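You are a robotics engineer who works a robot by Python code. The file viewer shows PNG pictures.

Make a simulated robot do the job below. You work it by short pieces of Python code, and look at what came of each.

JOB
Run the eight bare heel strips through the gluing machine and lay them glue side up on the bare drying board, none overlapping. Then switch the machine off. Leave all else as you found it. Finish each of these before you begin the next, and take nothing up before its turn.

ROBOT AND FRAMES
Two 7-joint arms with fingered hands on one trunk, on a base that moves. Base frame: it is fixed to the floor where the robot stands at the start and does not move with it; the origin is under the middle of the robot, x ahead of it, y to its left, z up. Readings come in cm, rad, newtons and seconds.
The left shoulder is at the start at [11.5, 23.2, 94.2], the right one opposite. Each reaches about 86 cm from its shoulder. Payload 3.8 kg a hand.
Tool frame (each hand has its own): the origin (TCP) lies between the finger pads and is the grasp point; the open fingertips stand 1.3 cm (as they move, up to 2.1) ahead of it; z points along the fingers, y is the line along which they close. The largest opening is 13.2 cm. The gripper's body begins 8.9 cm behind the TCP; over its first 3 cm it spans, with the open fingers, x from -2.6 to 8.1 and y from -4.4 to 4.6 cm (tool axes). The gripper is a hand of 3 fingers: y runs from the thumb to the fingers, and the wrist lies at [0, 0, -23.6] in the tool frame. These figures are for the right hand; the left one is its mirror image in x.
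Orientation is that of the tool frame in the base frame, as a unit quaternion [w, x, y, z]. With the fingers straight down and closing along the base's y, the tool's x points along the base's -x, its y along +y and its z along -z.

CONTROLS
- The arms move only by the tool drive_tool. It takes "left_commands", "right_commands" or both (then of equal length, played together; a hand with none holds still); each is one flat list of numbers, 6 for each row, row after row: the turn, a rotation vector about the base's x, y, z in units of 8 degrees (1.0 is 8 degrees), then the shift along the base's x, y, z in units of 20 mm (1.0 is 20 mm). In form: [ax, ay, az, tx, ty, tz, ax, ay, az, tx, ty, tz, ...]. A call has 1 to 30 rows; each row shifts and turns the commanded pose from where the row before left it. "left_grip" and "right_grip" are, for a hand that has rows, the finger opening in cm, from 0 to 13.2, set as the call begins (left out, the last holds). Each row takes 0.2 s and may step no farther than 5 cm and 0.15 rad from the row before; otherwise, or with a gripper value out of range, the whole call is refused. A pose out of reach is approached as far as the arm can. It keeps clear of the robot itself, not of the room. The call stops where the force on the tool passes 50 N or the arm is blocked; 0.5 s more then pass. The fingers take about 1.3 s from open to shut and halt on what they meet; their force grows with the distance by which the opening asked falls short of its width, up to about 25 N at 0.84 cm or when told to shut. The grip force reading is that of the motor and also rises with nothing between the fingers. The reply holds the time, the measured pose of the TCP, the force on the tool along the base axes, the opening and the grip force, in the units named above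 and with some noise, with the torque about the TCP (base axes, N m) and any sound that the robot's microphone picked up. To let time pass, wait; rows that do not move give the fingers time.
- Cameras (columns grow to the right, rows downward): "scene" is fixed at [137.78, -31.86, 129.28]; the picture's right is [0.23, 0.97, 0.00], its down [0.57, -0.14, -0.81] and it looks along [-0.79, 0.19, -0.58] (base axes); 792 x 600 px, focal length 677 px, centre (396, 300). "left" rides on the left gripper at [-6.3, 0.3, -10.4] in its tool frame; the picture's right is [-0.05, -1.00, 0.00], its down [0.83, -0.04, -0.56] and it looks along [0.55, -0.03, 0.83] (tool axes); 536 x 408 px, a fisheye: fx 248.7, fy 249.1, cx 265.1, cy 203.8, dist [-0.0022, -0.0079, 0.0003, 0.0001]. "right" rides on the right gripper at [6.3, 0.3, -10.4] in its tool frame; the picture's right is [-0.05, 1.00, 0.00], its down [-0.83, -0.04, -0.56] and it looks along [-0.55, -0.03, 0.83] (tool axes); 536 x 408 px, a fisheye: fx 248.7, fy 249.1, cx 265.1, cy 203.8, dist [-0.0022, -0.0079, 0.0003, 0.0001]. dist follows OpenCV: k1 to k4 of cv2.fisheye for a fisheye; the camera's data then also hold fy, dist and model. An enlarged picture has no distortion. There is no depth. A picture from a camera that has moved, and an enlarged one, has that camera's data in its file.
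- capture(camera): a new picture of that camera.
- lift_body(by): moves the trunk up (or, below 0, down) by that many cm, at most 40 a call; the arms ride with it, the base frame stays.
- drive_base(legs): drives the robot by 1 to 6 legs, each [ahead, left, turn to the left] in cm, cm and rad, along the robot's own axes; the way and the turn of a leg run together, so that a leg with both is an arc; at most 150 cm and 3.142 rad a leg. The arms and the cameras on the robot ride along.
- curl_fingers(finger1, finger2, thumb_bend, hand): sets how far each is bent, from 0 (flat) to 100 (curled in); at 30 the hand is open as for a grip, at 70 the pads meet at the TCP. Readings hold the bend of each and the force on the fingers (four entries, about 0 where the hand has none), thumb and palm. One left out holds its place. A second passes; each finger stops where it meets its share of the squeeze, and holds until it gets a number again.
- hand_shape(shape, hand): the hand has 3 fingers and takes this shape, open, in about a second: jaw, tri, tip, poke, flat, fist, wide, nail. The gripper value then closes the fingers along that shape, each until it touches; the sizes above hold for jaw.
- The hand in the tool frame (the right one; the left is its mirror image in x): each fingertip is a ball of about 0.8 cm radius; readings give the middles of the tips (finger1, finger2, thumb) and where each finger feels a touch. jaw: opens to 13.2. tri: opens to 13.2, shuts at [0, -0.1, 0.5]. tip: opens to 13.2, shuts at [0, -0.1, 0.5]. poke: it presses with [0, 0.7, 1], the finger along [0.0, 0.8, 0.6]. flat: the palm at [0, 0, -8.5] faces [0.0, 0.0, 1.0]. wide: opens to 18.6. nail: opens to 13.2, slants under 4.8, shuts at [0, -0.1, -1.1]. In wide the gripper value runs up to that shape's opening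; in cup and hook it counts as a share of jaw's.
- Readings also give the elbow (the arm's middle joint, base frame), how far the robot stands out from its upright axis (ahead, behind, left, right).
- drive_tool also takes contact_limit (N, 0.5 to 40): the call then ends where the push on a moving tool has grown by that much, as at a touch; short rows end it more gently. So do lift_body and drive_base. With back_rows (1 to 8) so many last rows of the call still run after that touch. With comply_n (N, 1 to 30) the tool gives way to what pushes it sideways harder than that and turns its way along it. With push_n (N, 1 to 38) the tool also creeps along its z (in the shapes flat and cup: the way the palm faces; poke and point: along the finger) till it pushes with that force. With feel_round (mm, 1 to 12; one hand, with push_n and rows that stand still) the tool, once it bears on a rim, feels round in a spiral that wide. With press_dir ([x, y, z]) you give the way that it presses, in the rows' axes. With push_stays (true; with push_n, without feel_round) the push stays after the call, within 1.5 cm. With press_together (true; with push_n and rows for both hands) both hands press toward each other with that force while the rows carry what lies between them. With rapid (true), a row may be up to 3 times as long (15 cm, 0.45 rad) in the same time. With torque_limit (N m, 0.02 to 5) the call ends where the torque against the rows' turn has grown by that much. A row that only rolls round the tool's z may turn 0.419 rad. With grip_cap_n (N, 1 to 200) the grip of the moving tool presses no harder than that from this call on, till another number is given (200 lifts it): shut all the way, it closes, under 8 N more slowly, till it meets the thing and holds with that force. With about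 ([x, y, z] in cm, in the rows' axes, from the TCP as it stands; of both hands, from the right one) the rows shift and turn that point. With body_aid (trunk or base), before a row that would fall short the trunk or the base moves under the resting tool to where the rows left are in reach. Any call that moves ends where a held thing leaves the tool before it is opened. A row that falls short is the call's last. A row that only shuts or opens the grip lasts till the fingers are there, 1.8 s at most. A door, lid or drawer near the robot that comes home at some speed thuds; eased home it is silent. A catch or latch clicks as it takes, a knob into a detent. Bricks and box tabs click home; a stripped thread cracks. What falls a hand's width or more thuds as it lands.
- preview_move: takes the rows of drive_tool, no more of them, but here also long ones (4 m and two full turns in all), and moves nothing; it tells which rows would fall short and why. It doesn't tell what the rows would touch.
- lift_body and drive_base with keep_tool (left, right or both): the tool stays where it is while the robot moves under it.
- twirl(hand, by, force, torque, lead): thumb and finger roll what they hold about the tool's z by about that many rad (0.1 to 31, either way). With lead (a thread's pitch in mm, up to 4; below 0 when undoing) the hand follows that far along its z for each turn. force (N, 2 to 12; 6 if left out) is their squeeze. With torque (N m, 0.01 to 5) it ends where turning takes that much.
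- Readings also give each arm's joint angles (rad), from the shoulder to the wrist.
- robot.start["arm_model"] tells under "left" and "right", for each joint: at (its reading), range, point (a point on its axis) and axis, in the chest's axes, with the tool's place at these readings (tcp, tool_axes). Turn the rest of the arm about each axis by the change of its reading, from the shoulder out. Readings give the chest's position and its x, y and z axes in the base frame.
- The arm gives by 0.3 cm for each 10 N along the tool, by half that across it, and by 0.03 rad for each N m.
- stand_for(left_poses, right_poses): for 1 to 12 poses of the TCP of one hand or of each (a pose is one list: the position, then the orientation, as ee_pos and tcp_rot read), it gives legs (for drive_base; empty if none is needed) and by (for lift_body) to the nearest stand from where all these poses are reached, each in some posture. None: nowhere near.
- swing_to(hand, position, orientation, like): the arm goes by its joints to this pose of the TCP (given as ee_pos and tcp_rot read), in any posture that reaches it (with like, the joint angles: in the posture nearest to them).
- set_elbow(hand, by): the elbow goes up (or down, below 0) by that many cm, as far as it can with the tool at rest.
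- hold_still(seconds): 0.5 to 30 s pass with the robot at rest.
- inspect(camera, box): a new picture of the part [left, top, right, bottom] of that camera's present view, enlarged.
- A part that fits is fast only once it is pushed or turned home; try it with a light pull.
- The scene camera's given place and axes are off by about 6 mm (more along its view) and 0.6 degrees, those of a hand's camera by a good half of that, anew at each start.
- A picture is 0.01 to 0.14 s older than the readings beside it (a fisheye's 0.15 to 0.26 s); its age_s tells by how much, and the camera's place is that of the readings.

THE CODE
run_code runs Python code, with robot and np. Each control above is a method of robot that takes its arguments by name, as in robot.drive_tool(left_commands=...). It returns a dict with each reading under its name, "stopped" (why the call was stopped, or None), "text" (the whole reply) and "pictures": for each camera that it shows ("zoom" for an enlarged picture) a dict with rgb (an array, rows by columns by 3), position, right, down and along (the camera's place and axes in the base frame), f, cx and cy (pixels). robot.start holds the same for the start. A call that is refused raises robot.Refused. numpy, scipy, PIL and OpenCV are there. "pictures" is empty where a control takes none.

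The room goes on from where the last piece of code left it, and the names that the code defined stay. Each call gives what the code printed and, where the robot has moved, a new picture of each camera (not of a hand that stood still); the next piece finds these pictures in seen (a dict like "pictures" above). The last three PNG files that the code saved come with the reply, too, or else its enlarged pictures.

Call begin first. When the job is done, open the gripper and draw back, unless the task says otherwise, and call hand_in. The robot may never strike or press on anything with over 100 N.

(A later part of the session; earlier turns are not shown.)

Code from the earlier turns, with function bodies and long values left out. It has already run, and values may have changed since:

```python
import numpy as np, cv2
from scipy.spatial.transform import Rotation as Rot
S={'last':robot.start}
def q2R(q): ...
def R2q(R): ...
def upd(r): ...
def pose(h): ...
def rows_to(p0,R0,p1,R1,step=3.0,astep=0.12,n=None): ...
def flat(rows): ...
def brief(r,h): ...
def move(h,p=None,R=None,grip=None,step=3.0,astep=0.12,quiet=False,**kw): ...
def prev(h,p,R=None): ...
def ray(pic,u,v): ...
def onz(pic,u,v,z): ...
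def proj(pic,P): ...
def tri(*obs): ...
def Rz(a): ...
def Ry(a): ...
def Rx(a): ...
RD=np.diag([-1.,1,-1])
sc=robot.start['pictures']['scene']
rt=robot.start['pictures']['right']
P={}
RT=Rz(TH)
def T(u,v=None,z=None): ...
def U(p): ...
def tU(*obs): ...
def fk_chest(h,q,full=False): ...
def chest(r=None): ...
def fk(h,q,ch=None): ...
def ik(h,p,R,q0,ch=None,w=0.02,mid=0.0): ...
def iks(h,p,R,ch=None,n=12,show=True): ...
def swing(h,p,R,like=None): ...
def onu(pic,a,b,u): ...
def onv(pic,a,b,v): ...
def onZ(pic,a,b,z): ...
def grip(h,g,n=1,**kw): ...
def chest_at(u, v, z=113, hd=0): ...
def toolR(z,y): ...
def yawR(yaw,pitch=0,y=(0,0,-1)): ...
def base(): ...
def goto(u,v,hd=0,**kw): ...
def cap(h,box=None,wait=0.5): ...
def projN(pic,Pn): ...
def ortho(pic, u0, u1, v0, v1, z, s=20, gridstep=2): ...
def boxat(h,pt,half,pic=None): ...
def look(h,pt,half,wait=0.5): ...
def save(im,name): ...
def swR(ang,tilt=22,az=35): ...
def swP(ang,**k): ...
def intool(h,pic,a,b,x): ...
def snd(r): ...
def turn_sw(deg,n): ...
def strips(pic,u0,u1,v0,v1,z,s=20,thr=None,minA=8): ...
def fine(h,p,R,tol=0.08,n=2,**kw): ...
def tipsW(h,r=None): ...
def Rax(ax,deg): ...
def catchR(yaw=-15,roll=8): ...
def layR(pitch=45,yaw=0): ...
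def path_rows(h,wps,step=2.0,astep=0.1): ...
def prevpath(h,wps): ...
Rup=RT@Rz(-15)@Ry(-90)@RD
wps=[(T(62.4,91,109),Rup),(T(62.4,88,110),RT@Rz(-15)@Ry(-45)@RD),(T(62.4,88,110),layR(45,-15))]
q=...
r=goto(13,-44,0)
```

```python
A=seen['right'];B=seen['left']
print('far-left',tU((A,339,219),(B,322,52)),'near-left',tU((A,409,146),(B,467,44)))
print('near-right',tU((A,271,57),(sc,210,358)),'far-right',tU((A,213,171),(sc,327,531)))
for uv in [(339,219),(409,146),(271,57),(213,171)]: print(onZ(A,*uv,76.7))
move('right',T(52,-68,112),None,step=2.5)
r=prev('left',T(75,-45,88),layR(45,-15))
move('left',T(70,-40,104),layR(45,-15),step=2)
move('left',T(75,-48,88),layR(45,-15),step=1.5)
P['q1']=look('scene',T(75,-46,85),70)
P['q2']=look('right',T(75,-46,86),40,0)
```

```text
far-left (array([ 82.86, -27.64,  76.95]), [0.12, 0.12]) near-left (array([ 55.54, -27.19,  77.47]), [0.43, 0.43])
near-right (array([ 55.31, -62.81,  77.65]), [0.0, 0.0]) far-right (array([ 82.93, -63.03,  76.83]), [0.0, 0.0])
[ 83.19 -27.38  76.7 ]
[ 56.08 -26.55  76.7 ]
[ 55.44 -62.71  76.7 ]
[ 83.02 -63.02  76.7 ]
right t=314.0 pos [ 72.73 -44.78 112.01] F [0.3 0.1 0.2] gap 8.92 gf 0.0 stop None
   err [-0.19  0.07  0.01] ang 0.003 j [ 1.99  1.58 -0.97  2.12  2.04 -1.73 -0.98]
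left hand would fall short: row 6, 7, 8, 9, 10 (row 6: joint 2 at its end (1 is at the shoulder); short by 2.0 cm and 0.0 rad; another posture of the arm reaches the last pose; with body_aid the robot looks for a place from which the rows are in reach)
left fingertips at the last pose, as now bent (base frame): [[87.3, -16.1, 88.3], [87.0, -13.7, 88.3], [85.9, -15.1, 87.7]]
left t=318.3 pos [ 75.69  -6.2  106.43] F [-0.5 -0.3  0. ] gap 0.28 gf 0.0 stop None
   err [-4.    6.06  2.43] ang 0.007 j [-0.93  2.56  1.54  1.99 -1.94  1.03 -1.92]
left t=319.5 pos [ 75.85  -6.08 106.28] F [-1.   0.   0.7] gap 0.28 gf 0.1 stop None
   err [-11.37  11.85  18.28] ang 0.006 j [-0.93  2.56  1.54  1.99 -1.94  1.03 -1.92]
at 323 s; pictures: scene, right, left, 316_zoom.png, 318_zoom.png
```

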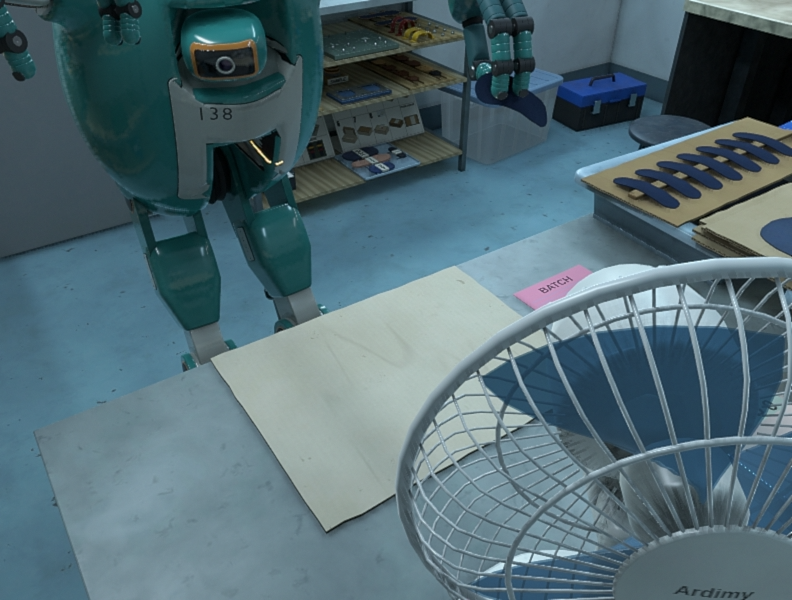

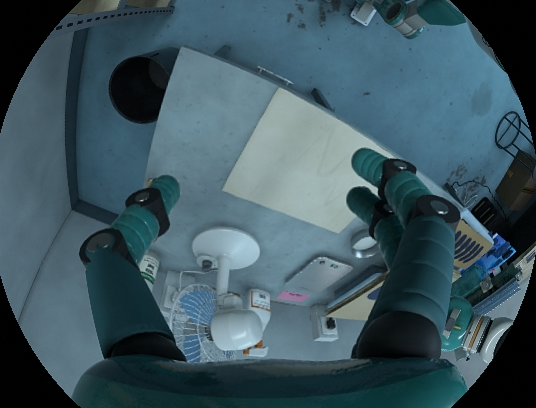

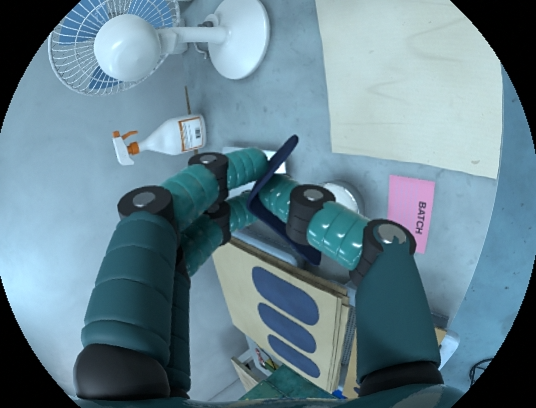

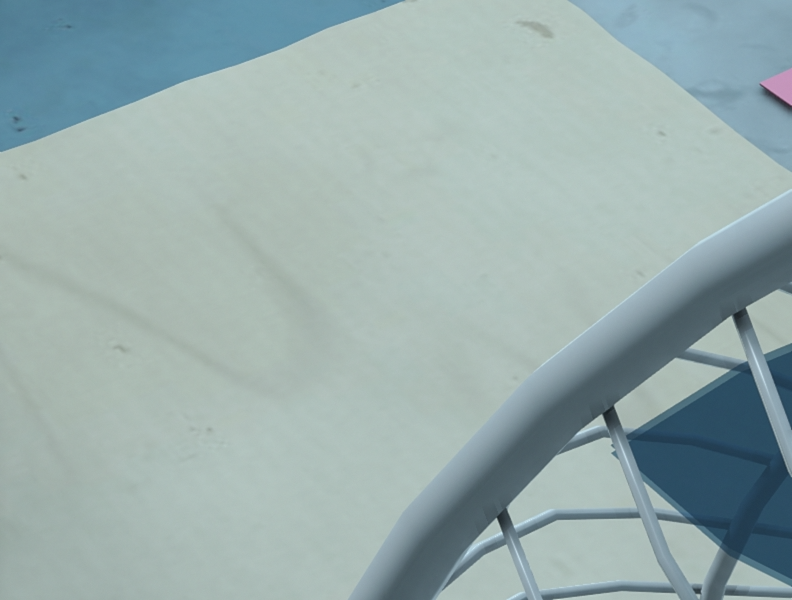

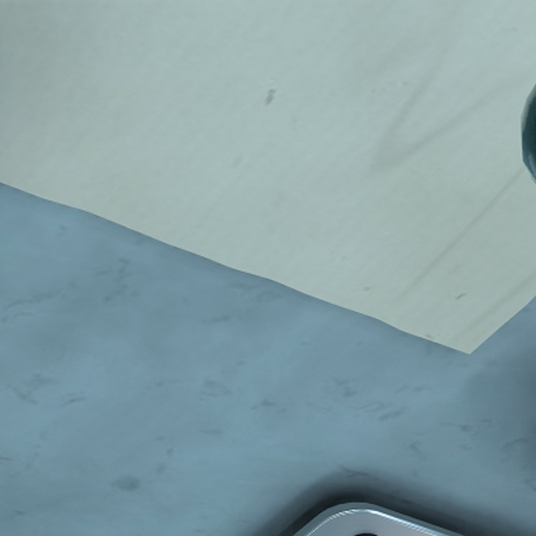

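```python
z=cap('scene',[450,30,582,140],0)
for p,R in [(T(64,-10,106),layR(45,-15)),(T(64,-5,100),layR(30,-15)),(T(70,-25,100),layR(45,-15)),(T(77,-55,79),layR(45,-15)),(T(59,-55,79),layR(45,-15)),(T(77,-38,79),layR(45,-15)),(T(59,-38,79),layR(45,-15))]:
    print(U(p)); o=iks('left',p,R,n=8)
```

```text
[ 64. -10. 106.]
   [ 0.1   1.86  0.42  2.14  1.5  -0.87  0.57] e0.00 m0.38 elbow [ 23.09  11.06 121.86]
   [ 0.82  2.01 -0.38  2.18 -1.58  0.72 -2.56] e0.00 m0.33 elbow [ 22.47   9.8  125.81]
   [ 2.51 -0.01  2.06  2.22  1.97  1.56  1.21] e0.00 m0.30 elbow [ 44.88 -34.68 129.32]
   [ 2.47 -0.03  2.02  2.22 -1.16 -1.6  -1.91] e0.00 m0.30 elbow [ 45.34 -34.98 128.09]
[ 64.  -5. 100.]
   [-0.09  1.44  0.46  2.19  1.12 -0.67  0.44] e0.00 m0.33 elbow [ 17.19  12.79 109.16]
   [ 0.32  0.87  0.53  2.21  1.05 -1.27  0.07] e0.01 m0.30 elbow [22.03  5.6  92.5 ]
   [ 1.2   2.09 -1.23  2.25  0.35 -0.2   1.5 ] e0.00 m0.26 elbow [ 19.6   10.14 125.61]
   [ 1.72  2.08 -1.71  2.25 -2.51  0.24 -2.  ] e0.01 m0.26 elbow [ 18.82  10.91 123.47]
   [2.42 0.36 2.34 2.23 2.24 1.62 0.74] e0.01 m0.22 elbow [ 48.24 -23.31 129.73]
[ 70. -25. 100.]
   [ 1.44  1.32 -0.91  2.16  0.99 -1.18  1.01] e0.00 m0.36 elbow [ 39.52   5.44 114.09]
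   [ 1.74  1.41 -1.3   2.16 -2.14  1.02 -2.01] e0.00 m0.35 elbow [ 39.09   5.15 119.64]
   [ 2.65 -0.35  2.47  2.15  2.22  1.18  1.47] e0.01 m0.05 elbow [ 38.31 -44.35 126.26]
   [ 1.31 -0.39  0.74  2.15  2.75  1.96  2.38] e0.01 m0.01 elbow [ 40.27 -36.64  95.39]
   [ 1.23 -0.31  0.62  2.15 -0.3  -2.   -0.64] e0.02 m0.01 elbow [ 40.51 -33.9   93.44]
[ 77. -55.  79.]
   [ 1.5   0.25 -1.26  1.19  0.43 -1.07  1.22] e0.00 m0.65 elbow [ 48.81 -23.75 100.65]
   [ 1.31  0.15 -0.93  1.19  0.22 -1.15  0.97] e0.01 m0.55 elbow [ 45.74 -24.87  95.46]
   [ 1.85  0.26 -1.82  1.19 -2.4   0.84 -1.51] e0.00 m0.47 elbow [ 51.08 -26.45 110.26]
[ 59. -55.  79.]
   [ 1.59  0.31 -1.59  1.83  0.39 -1.47  1.78] e0.00 m0.53 elbow [ 49.94 -22.58 103.15]
   [ 1.3   0.28 -1.32  1.82  0.19 -1.57  1.46] e0.00 m0.44 elbow [ 45.9  -20.93  95.04]
   [ 1.04  0.17 -1.08  1.82 -0.03 -1.6   1.14] e0.00 m0.41 elbow [ 39.96 -21.79  88.51]
   [ 1.98  0.23 -1.95  1.82 -2.53  1.25 -0.96] e0.00 m0.33 elbow [ 50.89 -28.46 114.04]
[ 77. -38.  79.]
   [ 1.22  0.67 -1.04  1.61  0.42 -1.06  1.02] e0.00 m0.91 elbow [45.17 -8.3  97.79]
   [ 0.92  0.32 -0.47  1.59  0.19 -1.22  0.49] e0.00 m0.72 elbow [ 38.78 -15.08  87.88]
   [ 1.59  0.77 -1.58  1.61 -2.62  0.88 -1.69] e0.00 m0.24 elbow [ 49.29  -8.89 107.79]
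[ 59. -38.  79.]
   [ 0.58  0.41 -0.67  2.21 -0.02 -1.49  0.7 ] e0.00 m0.30 elbow [ 28.84 -10.24  83.51]
   [ 0.98  0.74 -1.11  2.23  0.14 -1.46  1.26] e0.00 m0.29 elbow [39.36 -4.06 93.38]
   [ 1.99  0.65 -2.2   2.22 -2.85  1.22 -0.82] e0.14 m0.01 elbow [ 51.42 -15.11 117.53]
   [ 0.23 -0.37 -0.22  2.19  2.85  1.34  2.92] e0.02 m0.01 elbow [ 15.92 -32.1   82.83]
at 325 s; pictures: 320_zoom.png
```

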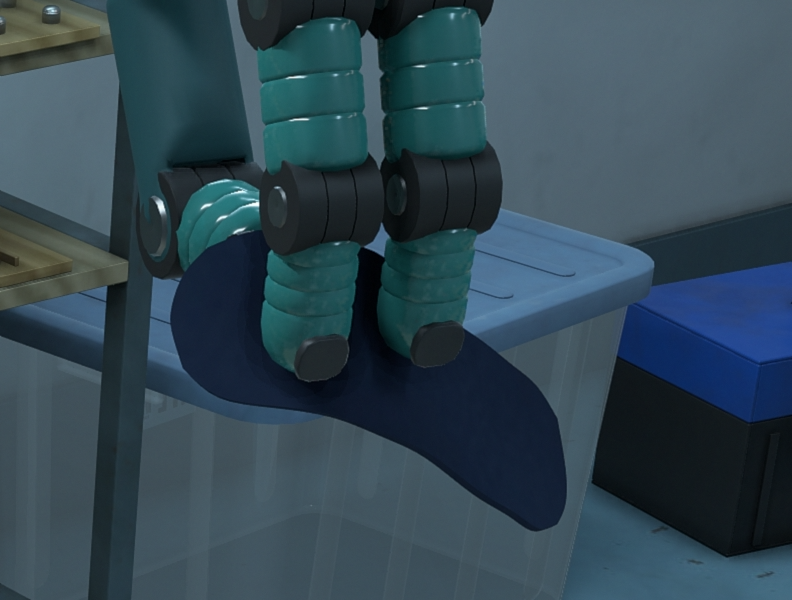

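```python
move('left',T(64,-12,106),layR(40,-15),step=1.5)
move('left',T(64,-8,100),layR(28,-15),step=1.5)
print(U(S['last']['left_elbow']))
prevpath('left',[(T(70,-25,98),layR(30,-15)),(T(72,-45,90),layR(45,-15))])
```

```text
left t=330.3 pos [ 64.14  11.81 105.9 ] F [ 0.3 -0.8  0.5] gap 0.28 gf 0.1 stop None
   err [ 0.09  0.08 -0.1 ] ang 0.008 j [-0.83  1.9   1.29  2.18 -1.82  0.75 -2.4 ]
left t=332.1 pos [62.5  15.43 99.98] F [-0.1 -0.2  0.4] gap 0.28 gf 0.0 stop None
   err [-0.12 -0.04 -0.02] ang 0.006 j [-0.73  1.77  0.84  2.23 -2.55  0.38 -1.97]
[ 19.25  11.95 120.23]
every row is in reach
left fingertips at the last pose, as now bent (base frame): [[84.6, -17.3, 90.4], [84.3, -14.9, 90.4], [83.3, -16.2, 89.9]]
at 333 s; pictures: scene, left
```

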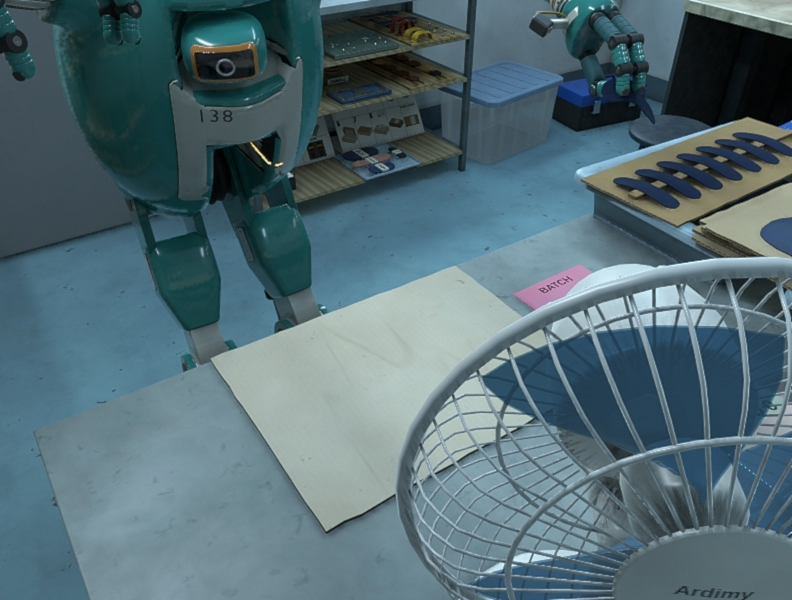

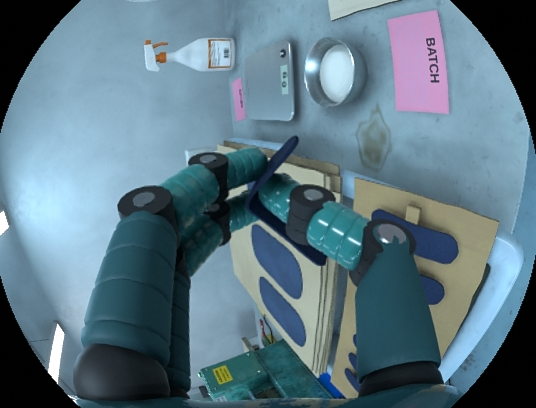

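```python
r=upd(robot.set_elbow(hand='left',by=-14)); print(U(r['left_elbow']),r['left_joint angles'],r['stopped'])
prevpath('left',[(T(70,-25,98),layR(30,-15)),(T(72,-45,90),layR(45,-15))])
```

```text
[ 18.19  12.16 106.48] [0.014, 1.377, 0.398, 2.271, -2.157, 0.74, -2.597] None
every row is in reach
left fingertips at the last pose, as now bent (base frame): [[84.6, -17.2, 90.4], [84.3, -14.9, 90.4], [83.3, -16.2, 89.9]]
at 337 s; pictures: scene
```

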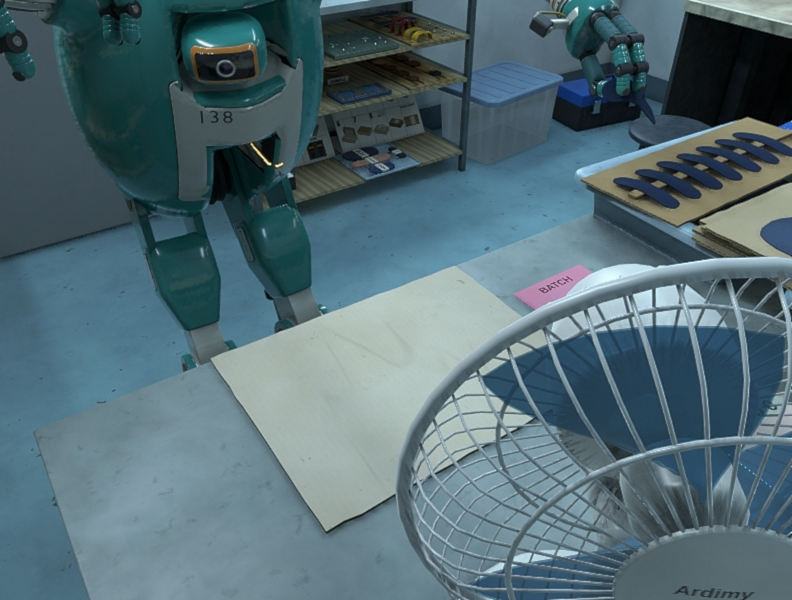

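```python
move('left',T(70,-25,97),layR(28,-15),step=1.5)
move('left',T(72,-48,88),layR(30,-15),step=1.5)
move('right',T(72,-62,98),RT@Rz(80)@RD,step=2,grip=12)
P['q1']=look('scene',T(72,-46,86),55)
P['q2']=look('right',T(72,-46,87),45,0)
```

```text
left t=342.2 pos [74.37  1.85 96.86] F [-0.2 -0.3  0.1] gap 0.28 gf 0.0 stop None
   err [ 0.06  0.1  -0.14] ang 0.002 j [ 0.82  1.02 -0.39  2.27 -2.68  1.19 -2.3 ]
left t=344.5 pos [78.06 -5.96 93.7 ] F [0.2 0.4 0.1] gap 0.28 gf 0.1 stop None
   err [-6.36 13.05  5.7 ] ang 0.023 j [ 1.34  1.06 -1.12  2.21 -2.86  1.21 -1.76]
right t=347.9 pos [ 89.48 -32.28  98.1 ] F [-0.5 -0.5  0.4] gap 11.91 gf 0.0 stop None
   err [ 0.04 -0.2   0.1 ] ang 0.007 j [ 1.86  0.93 -1.21  1.29  1.65 -1.7  -2.19]
at 351 s; pictures: scene, right, left, 333_zoom.png, 335_zoom.png
```

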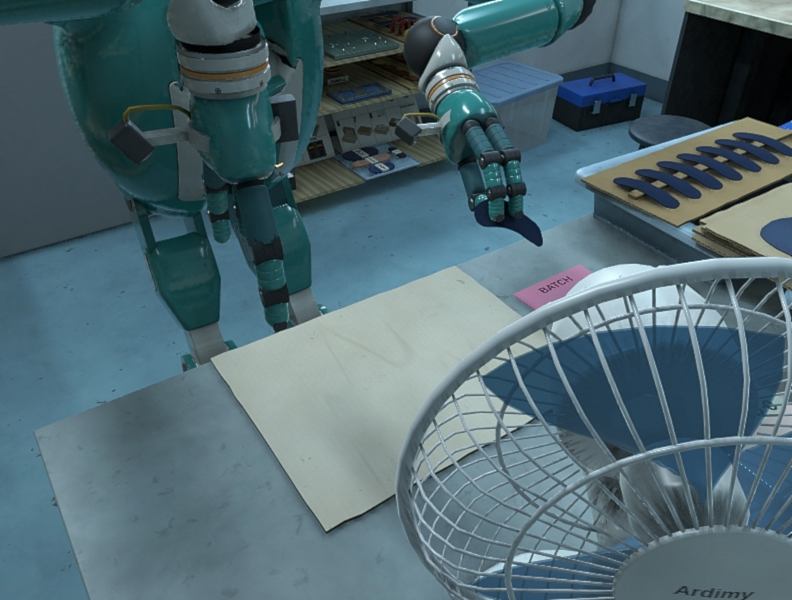

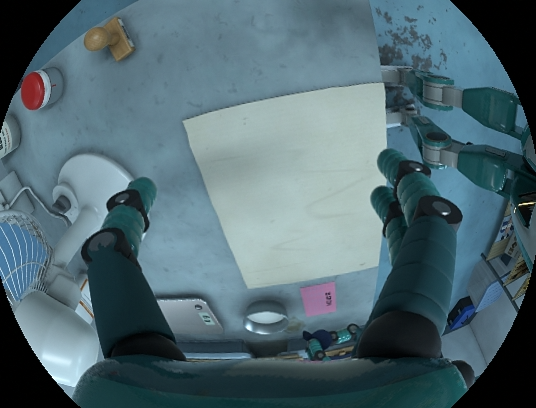

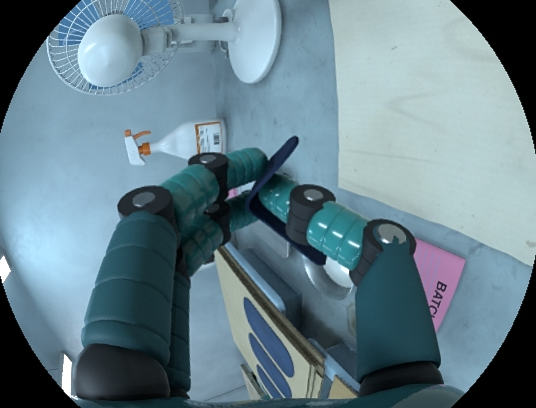

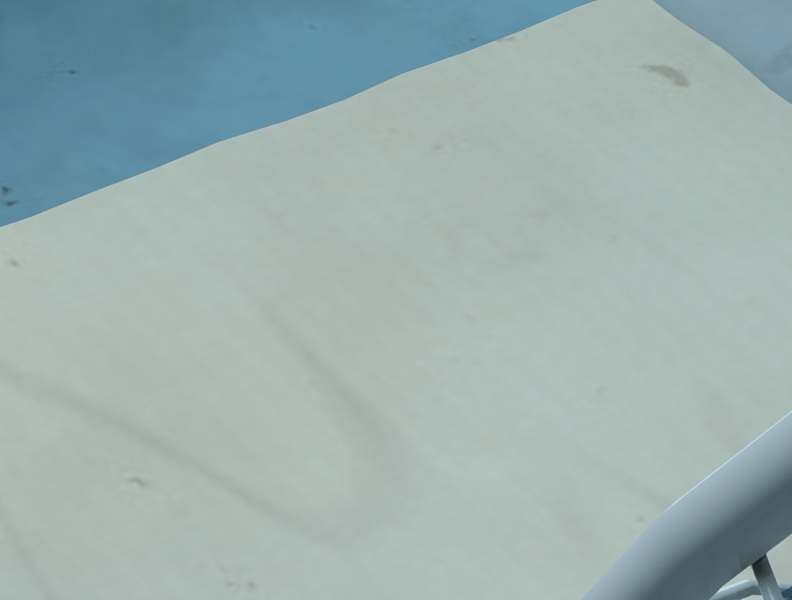

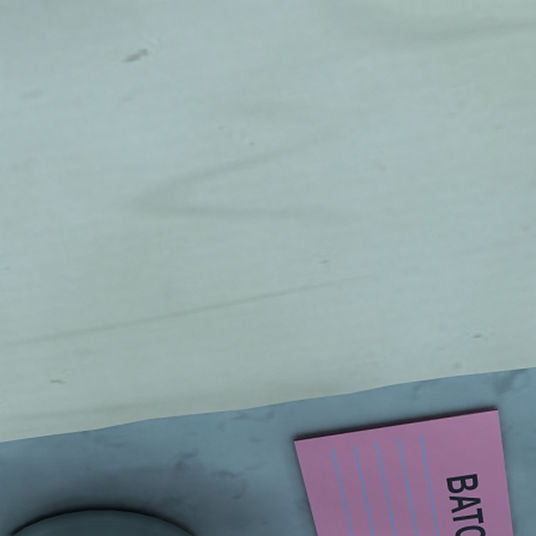

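```python
_move=move
def move(h,p=None,R=None,**kw):
    p0,R0=pose(h); p=p0 if p is None else np.array(p); R=R0 if R is None else R
    r=_move(h,p,R,**kw); p1,R1=pose(h)
    if 'contact_limit' not in kw and (np.linalg.norm(p1-p)>1.0 or np.linalg.norm(Rot.from_matrix(R@R1.T).as_rotvec())>0.06 or r['stopped']):
        raise RuntimeError('move fell short: %s %s %s'%(h,U(p1),r['stopped']))
    return r
pl=pose('left')[0]
P['q1']=look('scene',pl+T(0,1.5,-1),55,0)
move('right',T(70,-50,103),RT@Rz(85)@RD,step=2)
P['q2']=look('right',pl+T(0,1.5,-1),38)
```

```text
right t=356.0 pos [ 83.46 -21.69 102.69] F [-0.3 -0.5 -0.5] gap 11.91 gf 0.0 stop None
   err [ 0.19 -0.1  -0.31] ang 0.003 j [ 2.    0.69 -1.19  1.2   1.68 -1.77 -2.09]
at 358 s; pictures: scene, right, 338_zoom.png, 342_zoom.png
```

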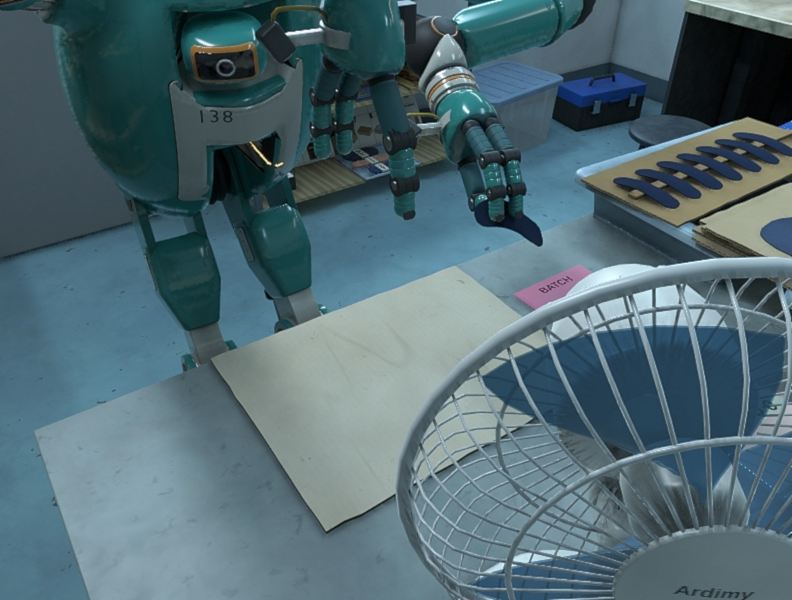

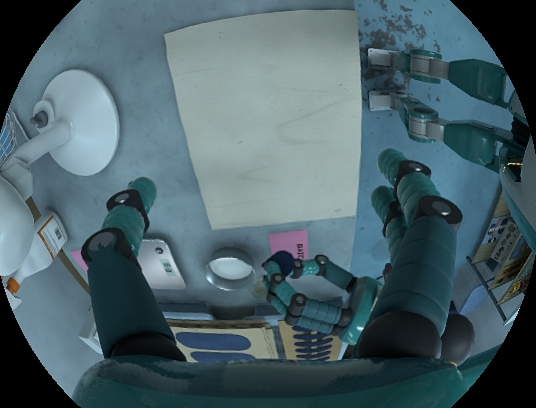

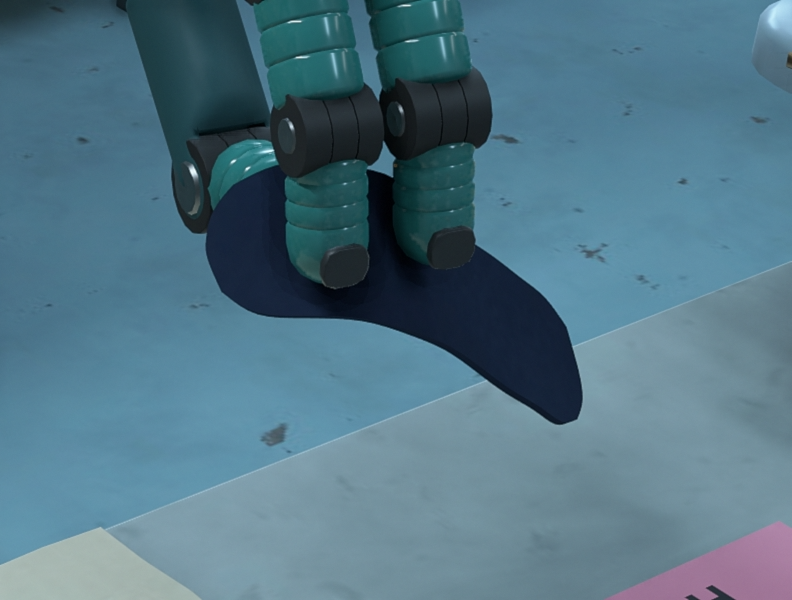

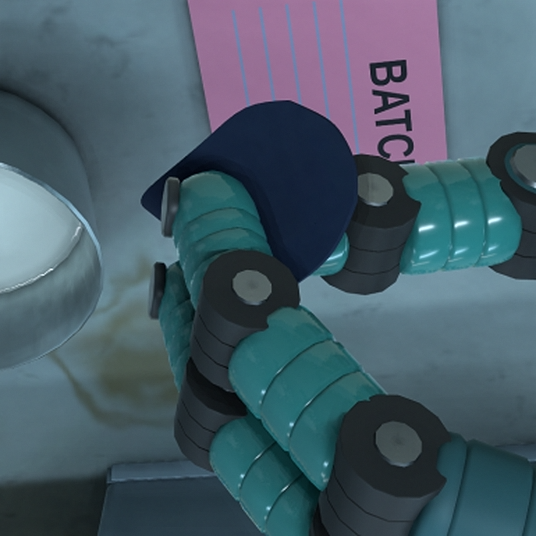

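```python
def bright(im,g=2.6): return np.clip(im.astype(float)*g,0,255).astype('u1')
save(bright(P['q1']['rgb'][100:460,150:650]),'o1')
z=cap('scene',[610,120,792,280],0); save(bright(z['rgb'],1.8),'o2')
save(np.hstack([bright(P['m2']['rgb'][380:520,100:450],2.2),bright(P['e1']['rgb'][260:400,80:430],2.2)]).repeat(2,0).repeat(2,1),'o3')
```

```text
at 360 s; pictures: o1.png, o2.png, o3.png
```

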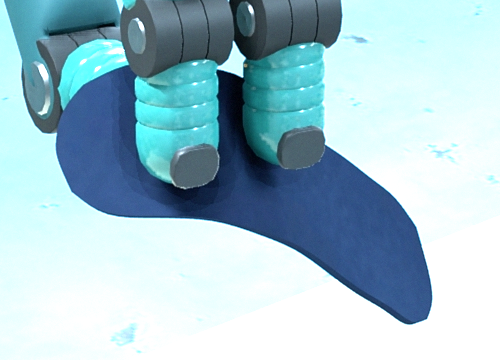

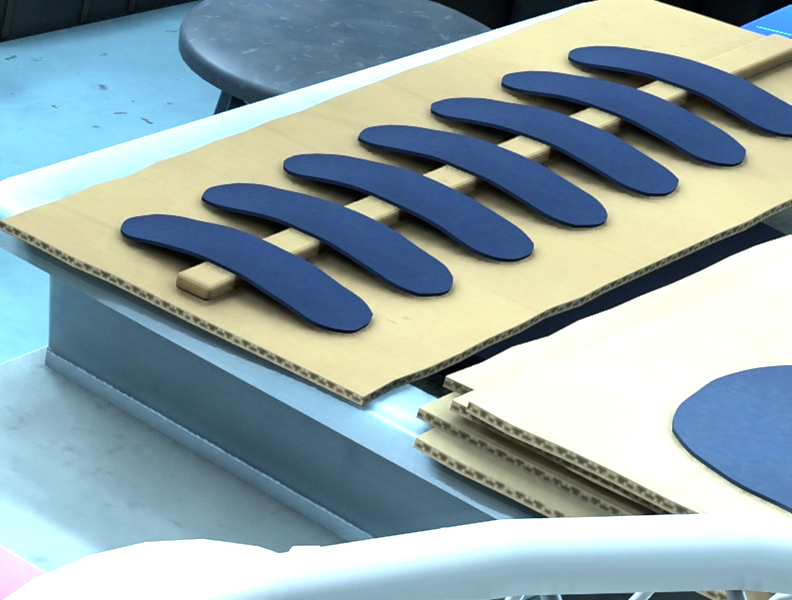

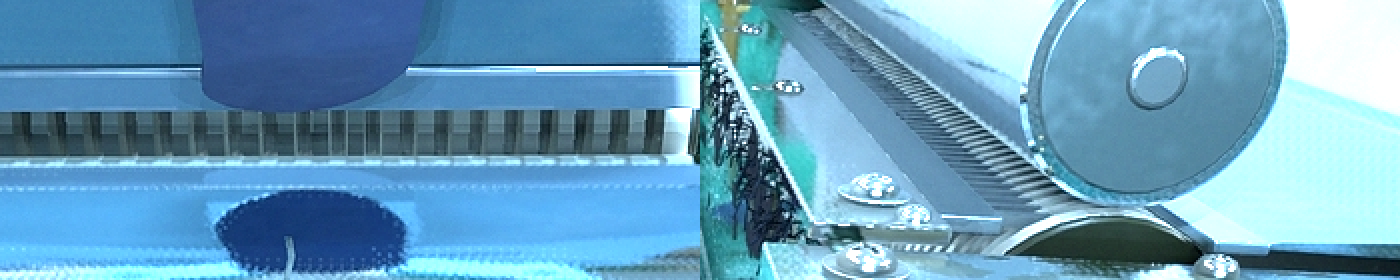

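```python
move('right',T(56,-66,112),RT@Rz(30)@Ry(-10)@RD,step=2.5)
move('left',T(68,-22,100),layR(30,-15),step=2)
move('left',T(66,-14,110),layR(25,-10),step=2)
r=goto(12,54,0); snd(r)
```

```text
right t=364.7 pos [ 75.8  -41.14 112.15] F [ 0.8 -0.3 -0.1] gap 11.91 gf 0.1 stop None
   err [-0.13  0.41  0.15] ang 0.010 j [ 1.97  1.44 -0.99  1.99  1.96 -1.74 -1.  ]
left t=366.9 pos [ 71.49   3.8  100.15] F [-0.5 -0.6  0.1] gap 0.28 gf 0.0 stop None
   err [ 0.12 -0.03  0.15] ang 0.003 j [ 1.29  1.54 -0.99  2.36 -2.58  0.92 -1.83]
left t=369.0 pos [ 66.52  10.6  110.2 ] F [ 0.2 -1.1  0.9] gap 0.28 gf 0.0 stop None
   err [-0.11  0.02  0.2 ] ang 0.008 j [ 1.33  1.94 -0.87  2.4  -2.35  0.73 -1.85]
base [11.53 55.61  0.2 ] None L [ 64.48  85.4  110.07] R [ 54.78  33.61 112.12]
at 379 s; pictures: scene, right, left
```

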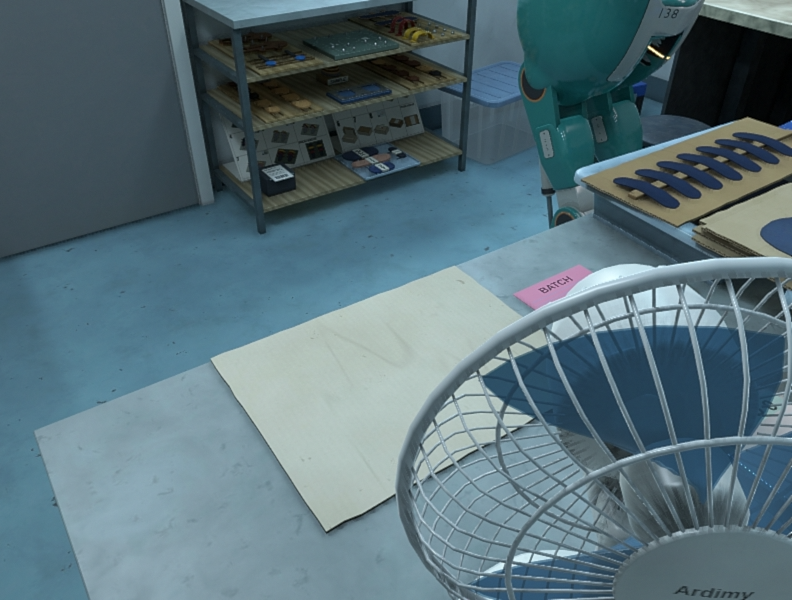

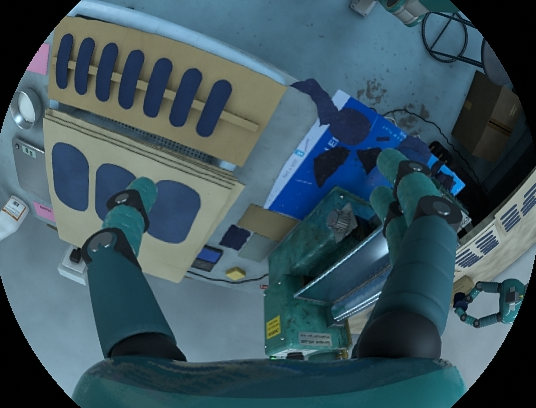

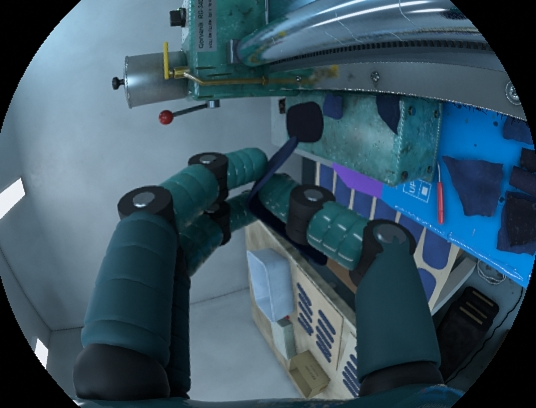

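```python
TAP=T(93.7,75,112)
move('left',T(60,92,110),layR(25,-10),step=2)
goto(20,60,12)
move('right',T(80,64,117),RT@Rz(35)@Ry(-30)@RD,step=2.5)
P['t1']=look('right',TAP,45)
P['t1b']=look('right',T(90,78,98),45,0)
move('right',T(84,72,119),RT@Rz(15)@Ry(-30)@RD,step=2.5)
P['t2']=look('right',TAP,55)
```

```text
left t=382.2 pos [ 23.15 107.46 110.15] F [-0.1 -0.3  0.1] gap 0.28 gf 0.1 stop None
   err [0.11 0.07 0.15] ang 0.006 j [ 1.28  2.29 -1.03  2.41 -2.39  0.32 -1.81]
base [19.53 60.99 12.12] None L [ 59.5  106.33 110.01] R [ 66.28  48.24 112.01]
right t=386.6 pos [ 51.76  88.19 116.97] F [-0.1 -0.3  0.3] gap 11.91 gf 0.1 stop None
   err [ 0.01 -0.23 -0.03] ang 0.006 j [ 2.07  0.99 -1.05  1.53  1.55 -1.54 -0.94]
right t=391.1 pos [ 52.71  97.39 119.07] F [ 0.7 -1.2 -0.3] gap 11.91 gf 0.0 stop None
   err [0.09 0.07 0.07] ang 0.005 j [ 2.23  0.61 -1.16  1.02  1.39 -1.61 -0.73]
at 393 s; pictures: scene, right, left, 355_zoom.png, 357_zoom.png, 361_zoom.png
```

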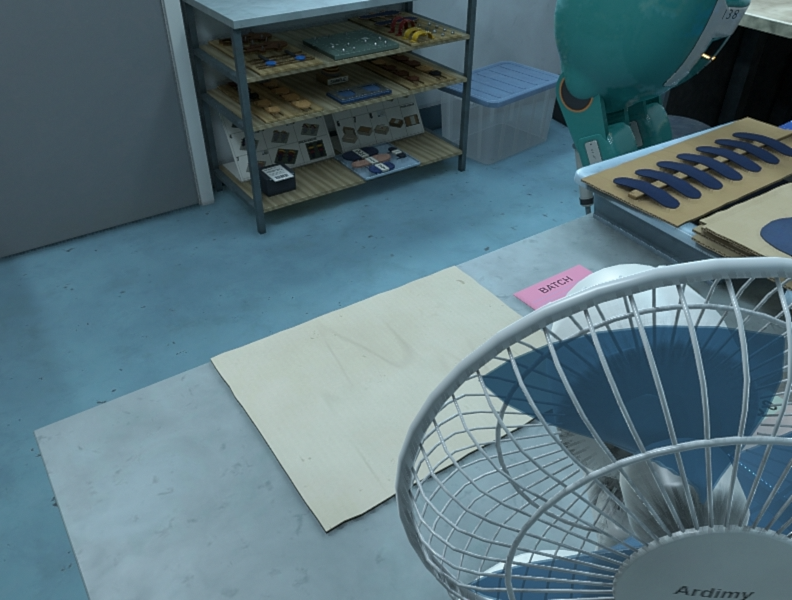

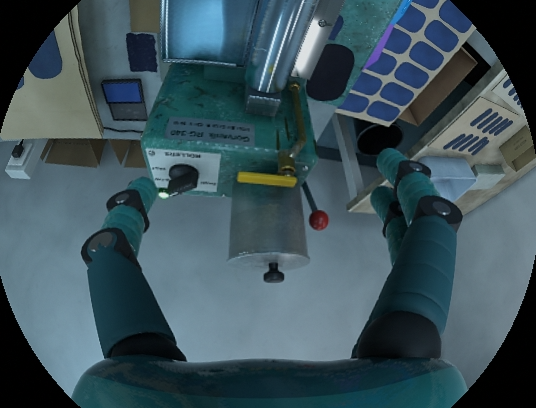

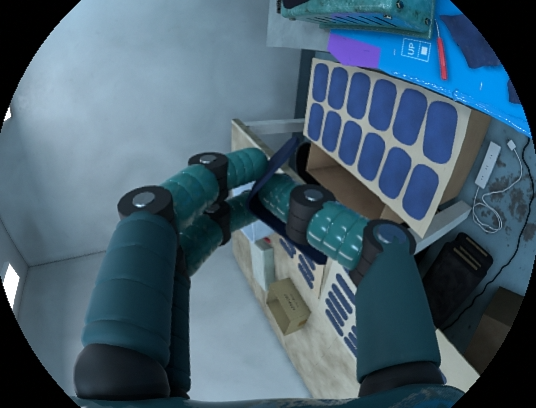

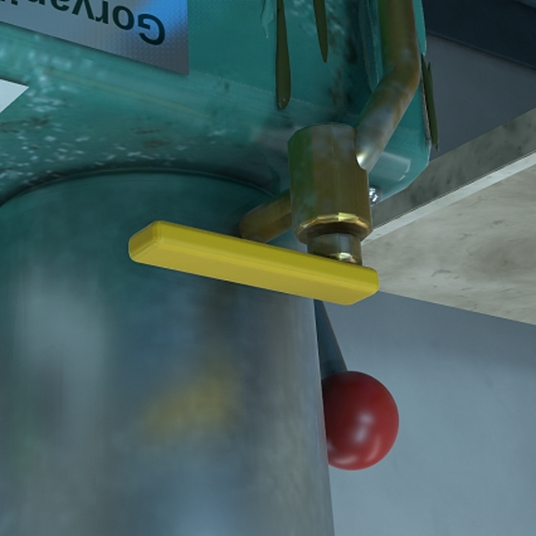

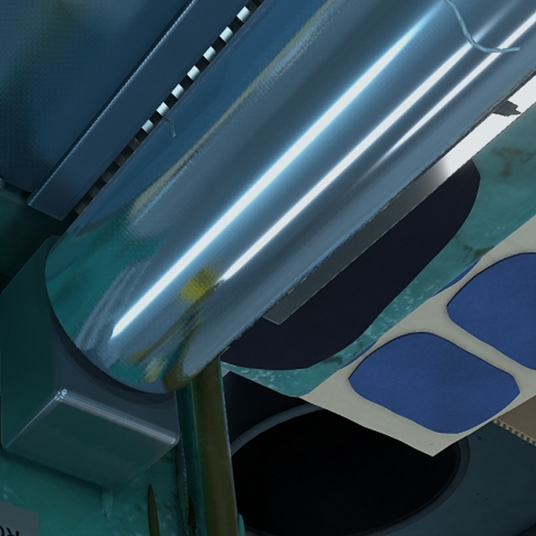

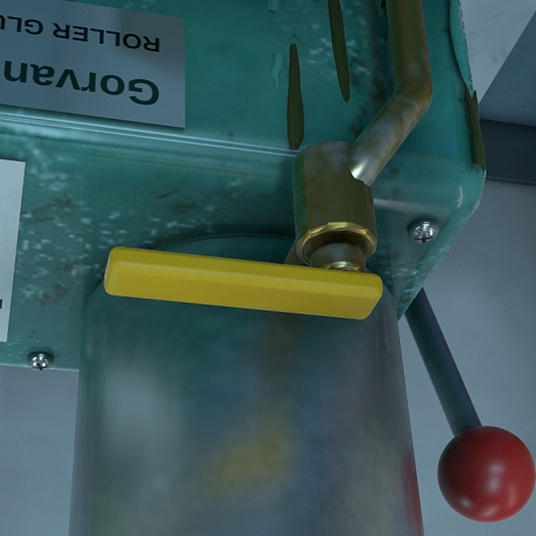

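```python
print('tip top',tU((P['t1'],136,252),(P['t2'],110,283)))
print('tip top front',tU((P['t1'],155,240),(P['t2'],119,265)))
print('left end top',tU((P['t1'],372,292),(P['t2'],376,303)))
print('valve body top front',tU((P['t1'],335,213),(P['t2'],338,224)))
print('red ball',tU((P['t1'],350,421),(P['t2'],486,474)))
move('right',T(90,73,125),RT@Rz(15)@Ry(-12)@RD,step=2.5,grip=9)
P['t3']=look('right',TAP,50)
save(ortho(P['t3'],87,103,68,84,112.4,s=35,gridstep=1),'o1'); save(P['t3']['rgb'],'o2')
```

```text
tip top (array([ 93.67,  71.73, 112.41]), [0.09, 0.09])
tip top front (array([ 93.11,  71.83, 112.32]), [0.09, 0.09])
left end top (array([ 93.1 ,  77.25, 112.55]), [0.16, 0.16])
valve body top front (array([ 93.15,  76.52, 110.74]), [0.06, 0.06])
red ball (array([101.47,  83.38, 112.61]), [0.1, 0.1])
right t=396.3 pos [ 54.46  98.49 121.27] F [ 0.2 -0.1  0.5] gap 9.32 gf 1.5 stop None
   err [-3.4  -1.91 -3.73] ang 0.202 j [ 2.37  0.33 -1.17  0.33  1.42 -1.66 -1.11]
Traceback (most recent call last):
  File "code68", line 6, in <module>
    move('right',T(90,73,125),RT@Rz(15)@Ry(-12)@RD,step=2.5,grip=9)
    ~~~~^^^^^^^^^^^^^^^^^^^^^^^^^^^^^^^^^^^^^^^^^^^^^^^^^^^^^^^^^^^
  File "code64", line 6, in move
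    raise RuntimeError('move fell short: %s %s %s'%(h,U(p1),r['stopped']))
RuntimeError: move fell short: right [ 86.14  72.43 121.27] None
at 397 s; pictures: scene, right
```

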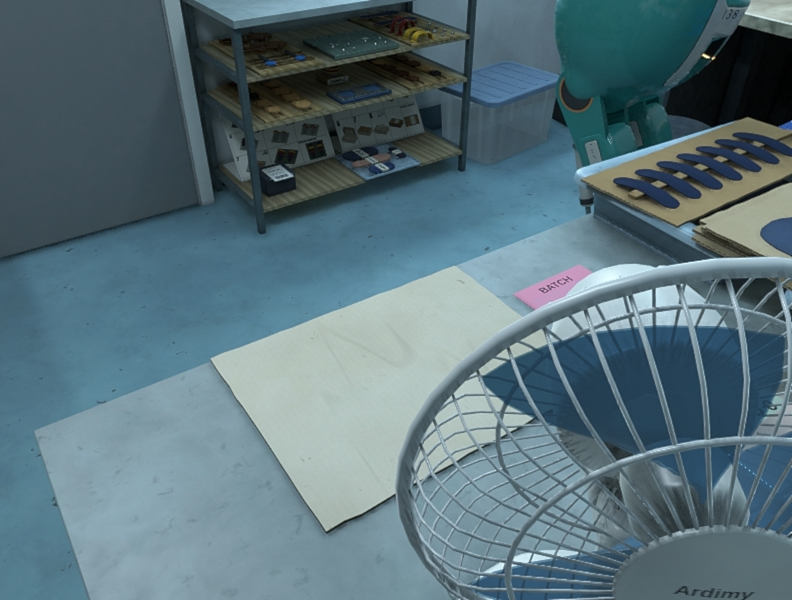

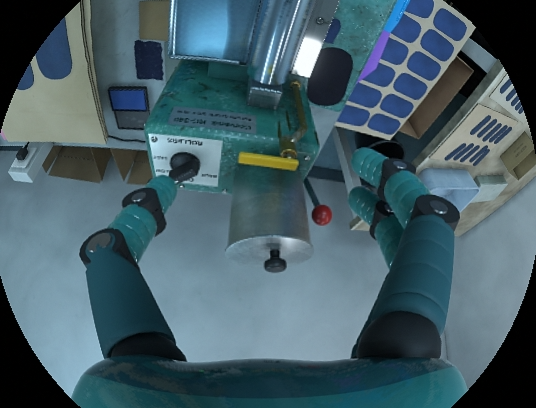

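```python
P['t3']=look('right',TAP,50)
save(ortho(P['t3'],87,103,68,84,112.45,s=35,gridstep=1),'o1'); save(P['t3']['rgb'],'o2')
W=seen['right']
print('lid knob',tU((P['b2'],151,38),(W,274,263)))
for uv in [(226,256),(313,252),(270,236)]: print(onZ(W,*uv,119.3))
```

```text
lid knob (array([ 98.13,  75.91, 121.1 ]), [0.56, 0.56])
[100.34  71.62 119.3 ]
[ 97.82  80.05 119.3 ]
[ 94.81  74.92 119.3 ]
at 400 s; pictures: scene, o1.png, o2.png
```

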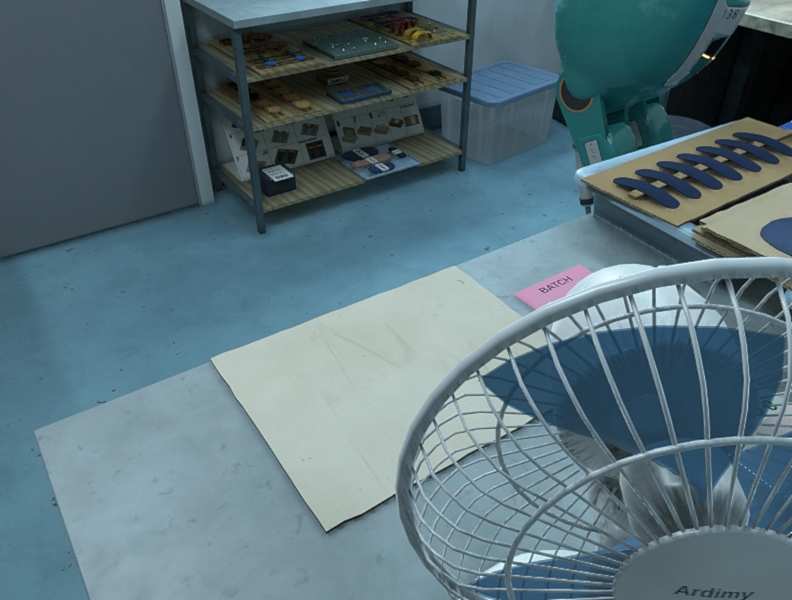

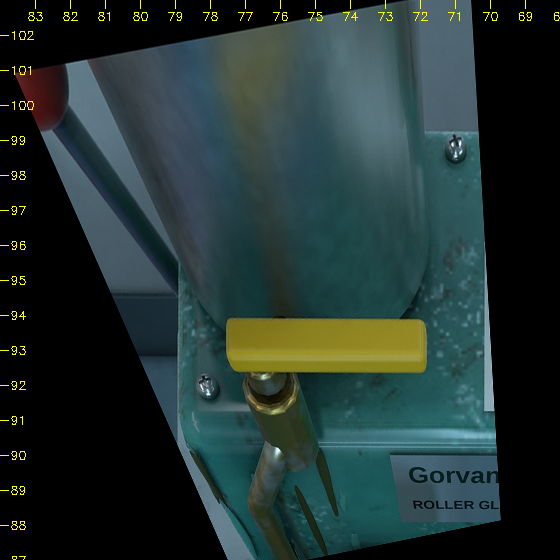

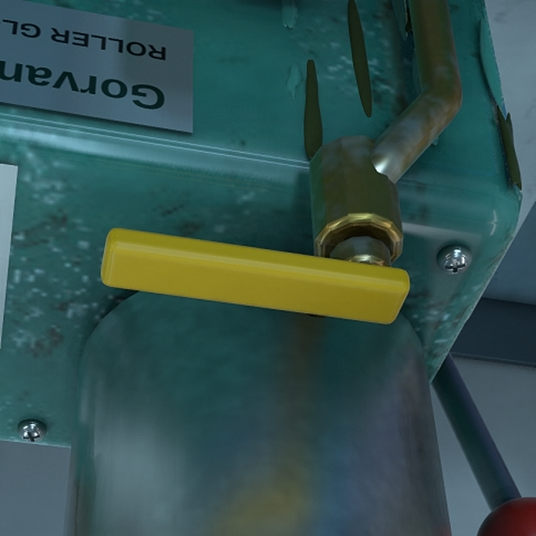

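```python
move('right',T(76,56,119),RT@Rz(60)@Ry(-20)@RD,step=2.5)
r=upd(robot.hand_shape(shape='jaw',hand='right')); r=grip('right',13.0,n=3,grip_cap_n=20); print(r['right_fingertips'])
goto(24,60,25)
RTAP=RT@Rz(80)@Ry(-28)@RD
TT=np.array(S['last']['right_fingertips'][2])
def thumb_at(u,v,z,R=None): R=RTAP if R is None else R; return T(u,v,z)-R@TT
for pt in [(94.9,72.4,116),(94.9,72.4,112.1),(89.3,75.2,112.1)]:
    q,e,m=ik('right',thumb_at(*pt),RTAP,S['last']['right_joint angles'],mid=0.2); print(U(thumb_at(*pt)),q,e,m)
move('right',thumb_at(92,68,118),RTAP,step=2)
move('right',thumb_at(94.9,71.6,115),RTAP,step=1,contact_limit=3)
P['t4']=look('right',T(94,73,113),70)
```

```text
right t=404.9 pos [ 50.85  79.54 118.95] F [-0.6 -0.7 -0.3] gap 9.03 gf 0.0 stop None
   err [-0.03  0.02 -0.05] ang 0.004 j [ 2.04  1.13 -0.95  1.48  1.82 -1.75 -1.49]
[[1.17, 7.34, 0.58], [-1.21, 7.31, 0.51], [-0.08, -7.47, 0.42]]
base [24.33 59.84 24.72] None L [ 53.05 113.49 110.02] R [ 80.19  68.05 118.86]
[ 87.5   73.43 116.33] [ 2.06  1.03 -1.13  1.17  1.87 -1.5  -1.85] 0.0008811054690585885 0.5074179840575144
[ 87.5   73.43 112.43] [ 1.97  1.05 -1.11  1.27  1.84 -1.43 -1.82] 0.0007160343618309972 0.5739212065651413
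[ 81.9   76.23 112.43] [ 2.    1.06 -1.12  1.47  1.82 -1.39 -1.62] 0.0005662460698028094 0.6186791853906612
right t=410.8 pos [ 54.14  94.83 118.29] F [0.2 0.3 0. ] gap 13.04 gf 0.0 stop None
   err [-0.1   0.06 -0.04] ang 0.002 j [ 1.95  1.13 -0.89  1.36  1.81 -1.63 -1.75]
right t=413.8 pos [ 55.72  99.18 115.4 ] F [-0.2  1.   0.9] gap 13.04 gf 0.1 stop None
   err [0.06 0.01 0.07] ang 0.004 j [ 1.94  1.01 -0.92  1.21  1.74 -1.58 -1.83]
at 416 s; pictures: scene, right, left, 377_zoom.png
```

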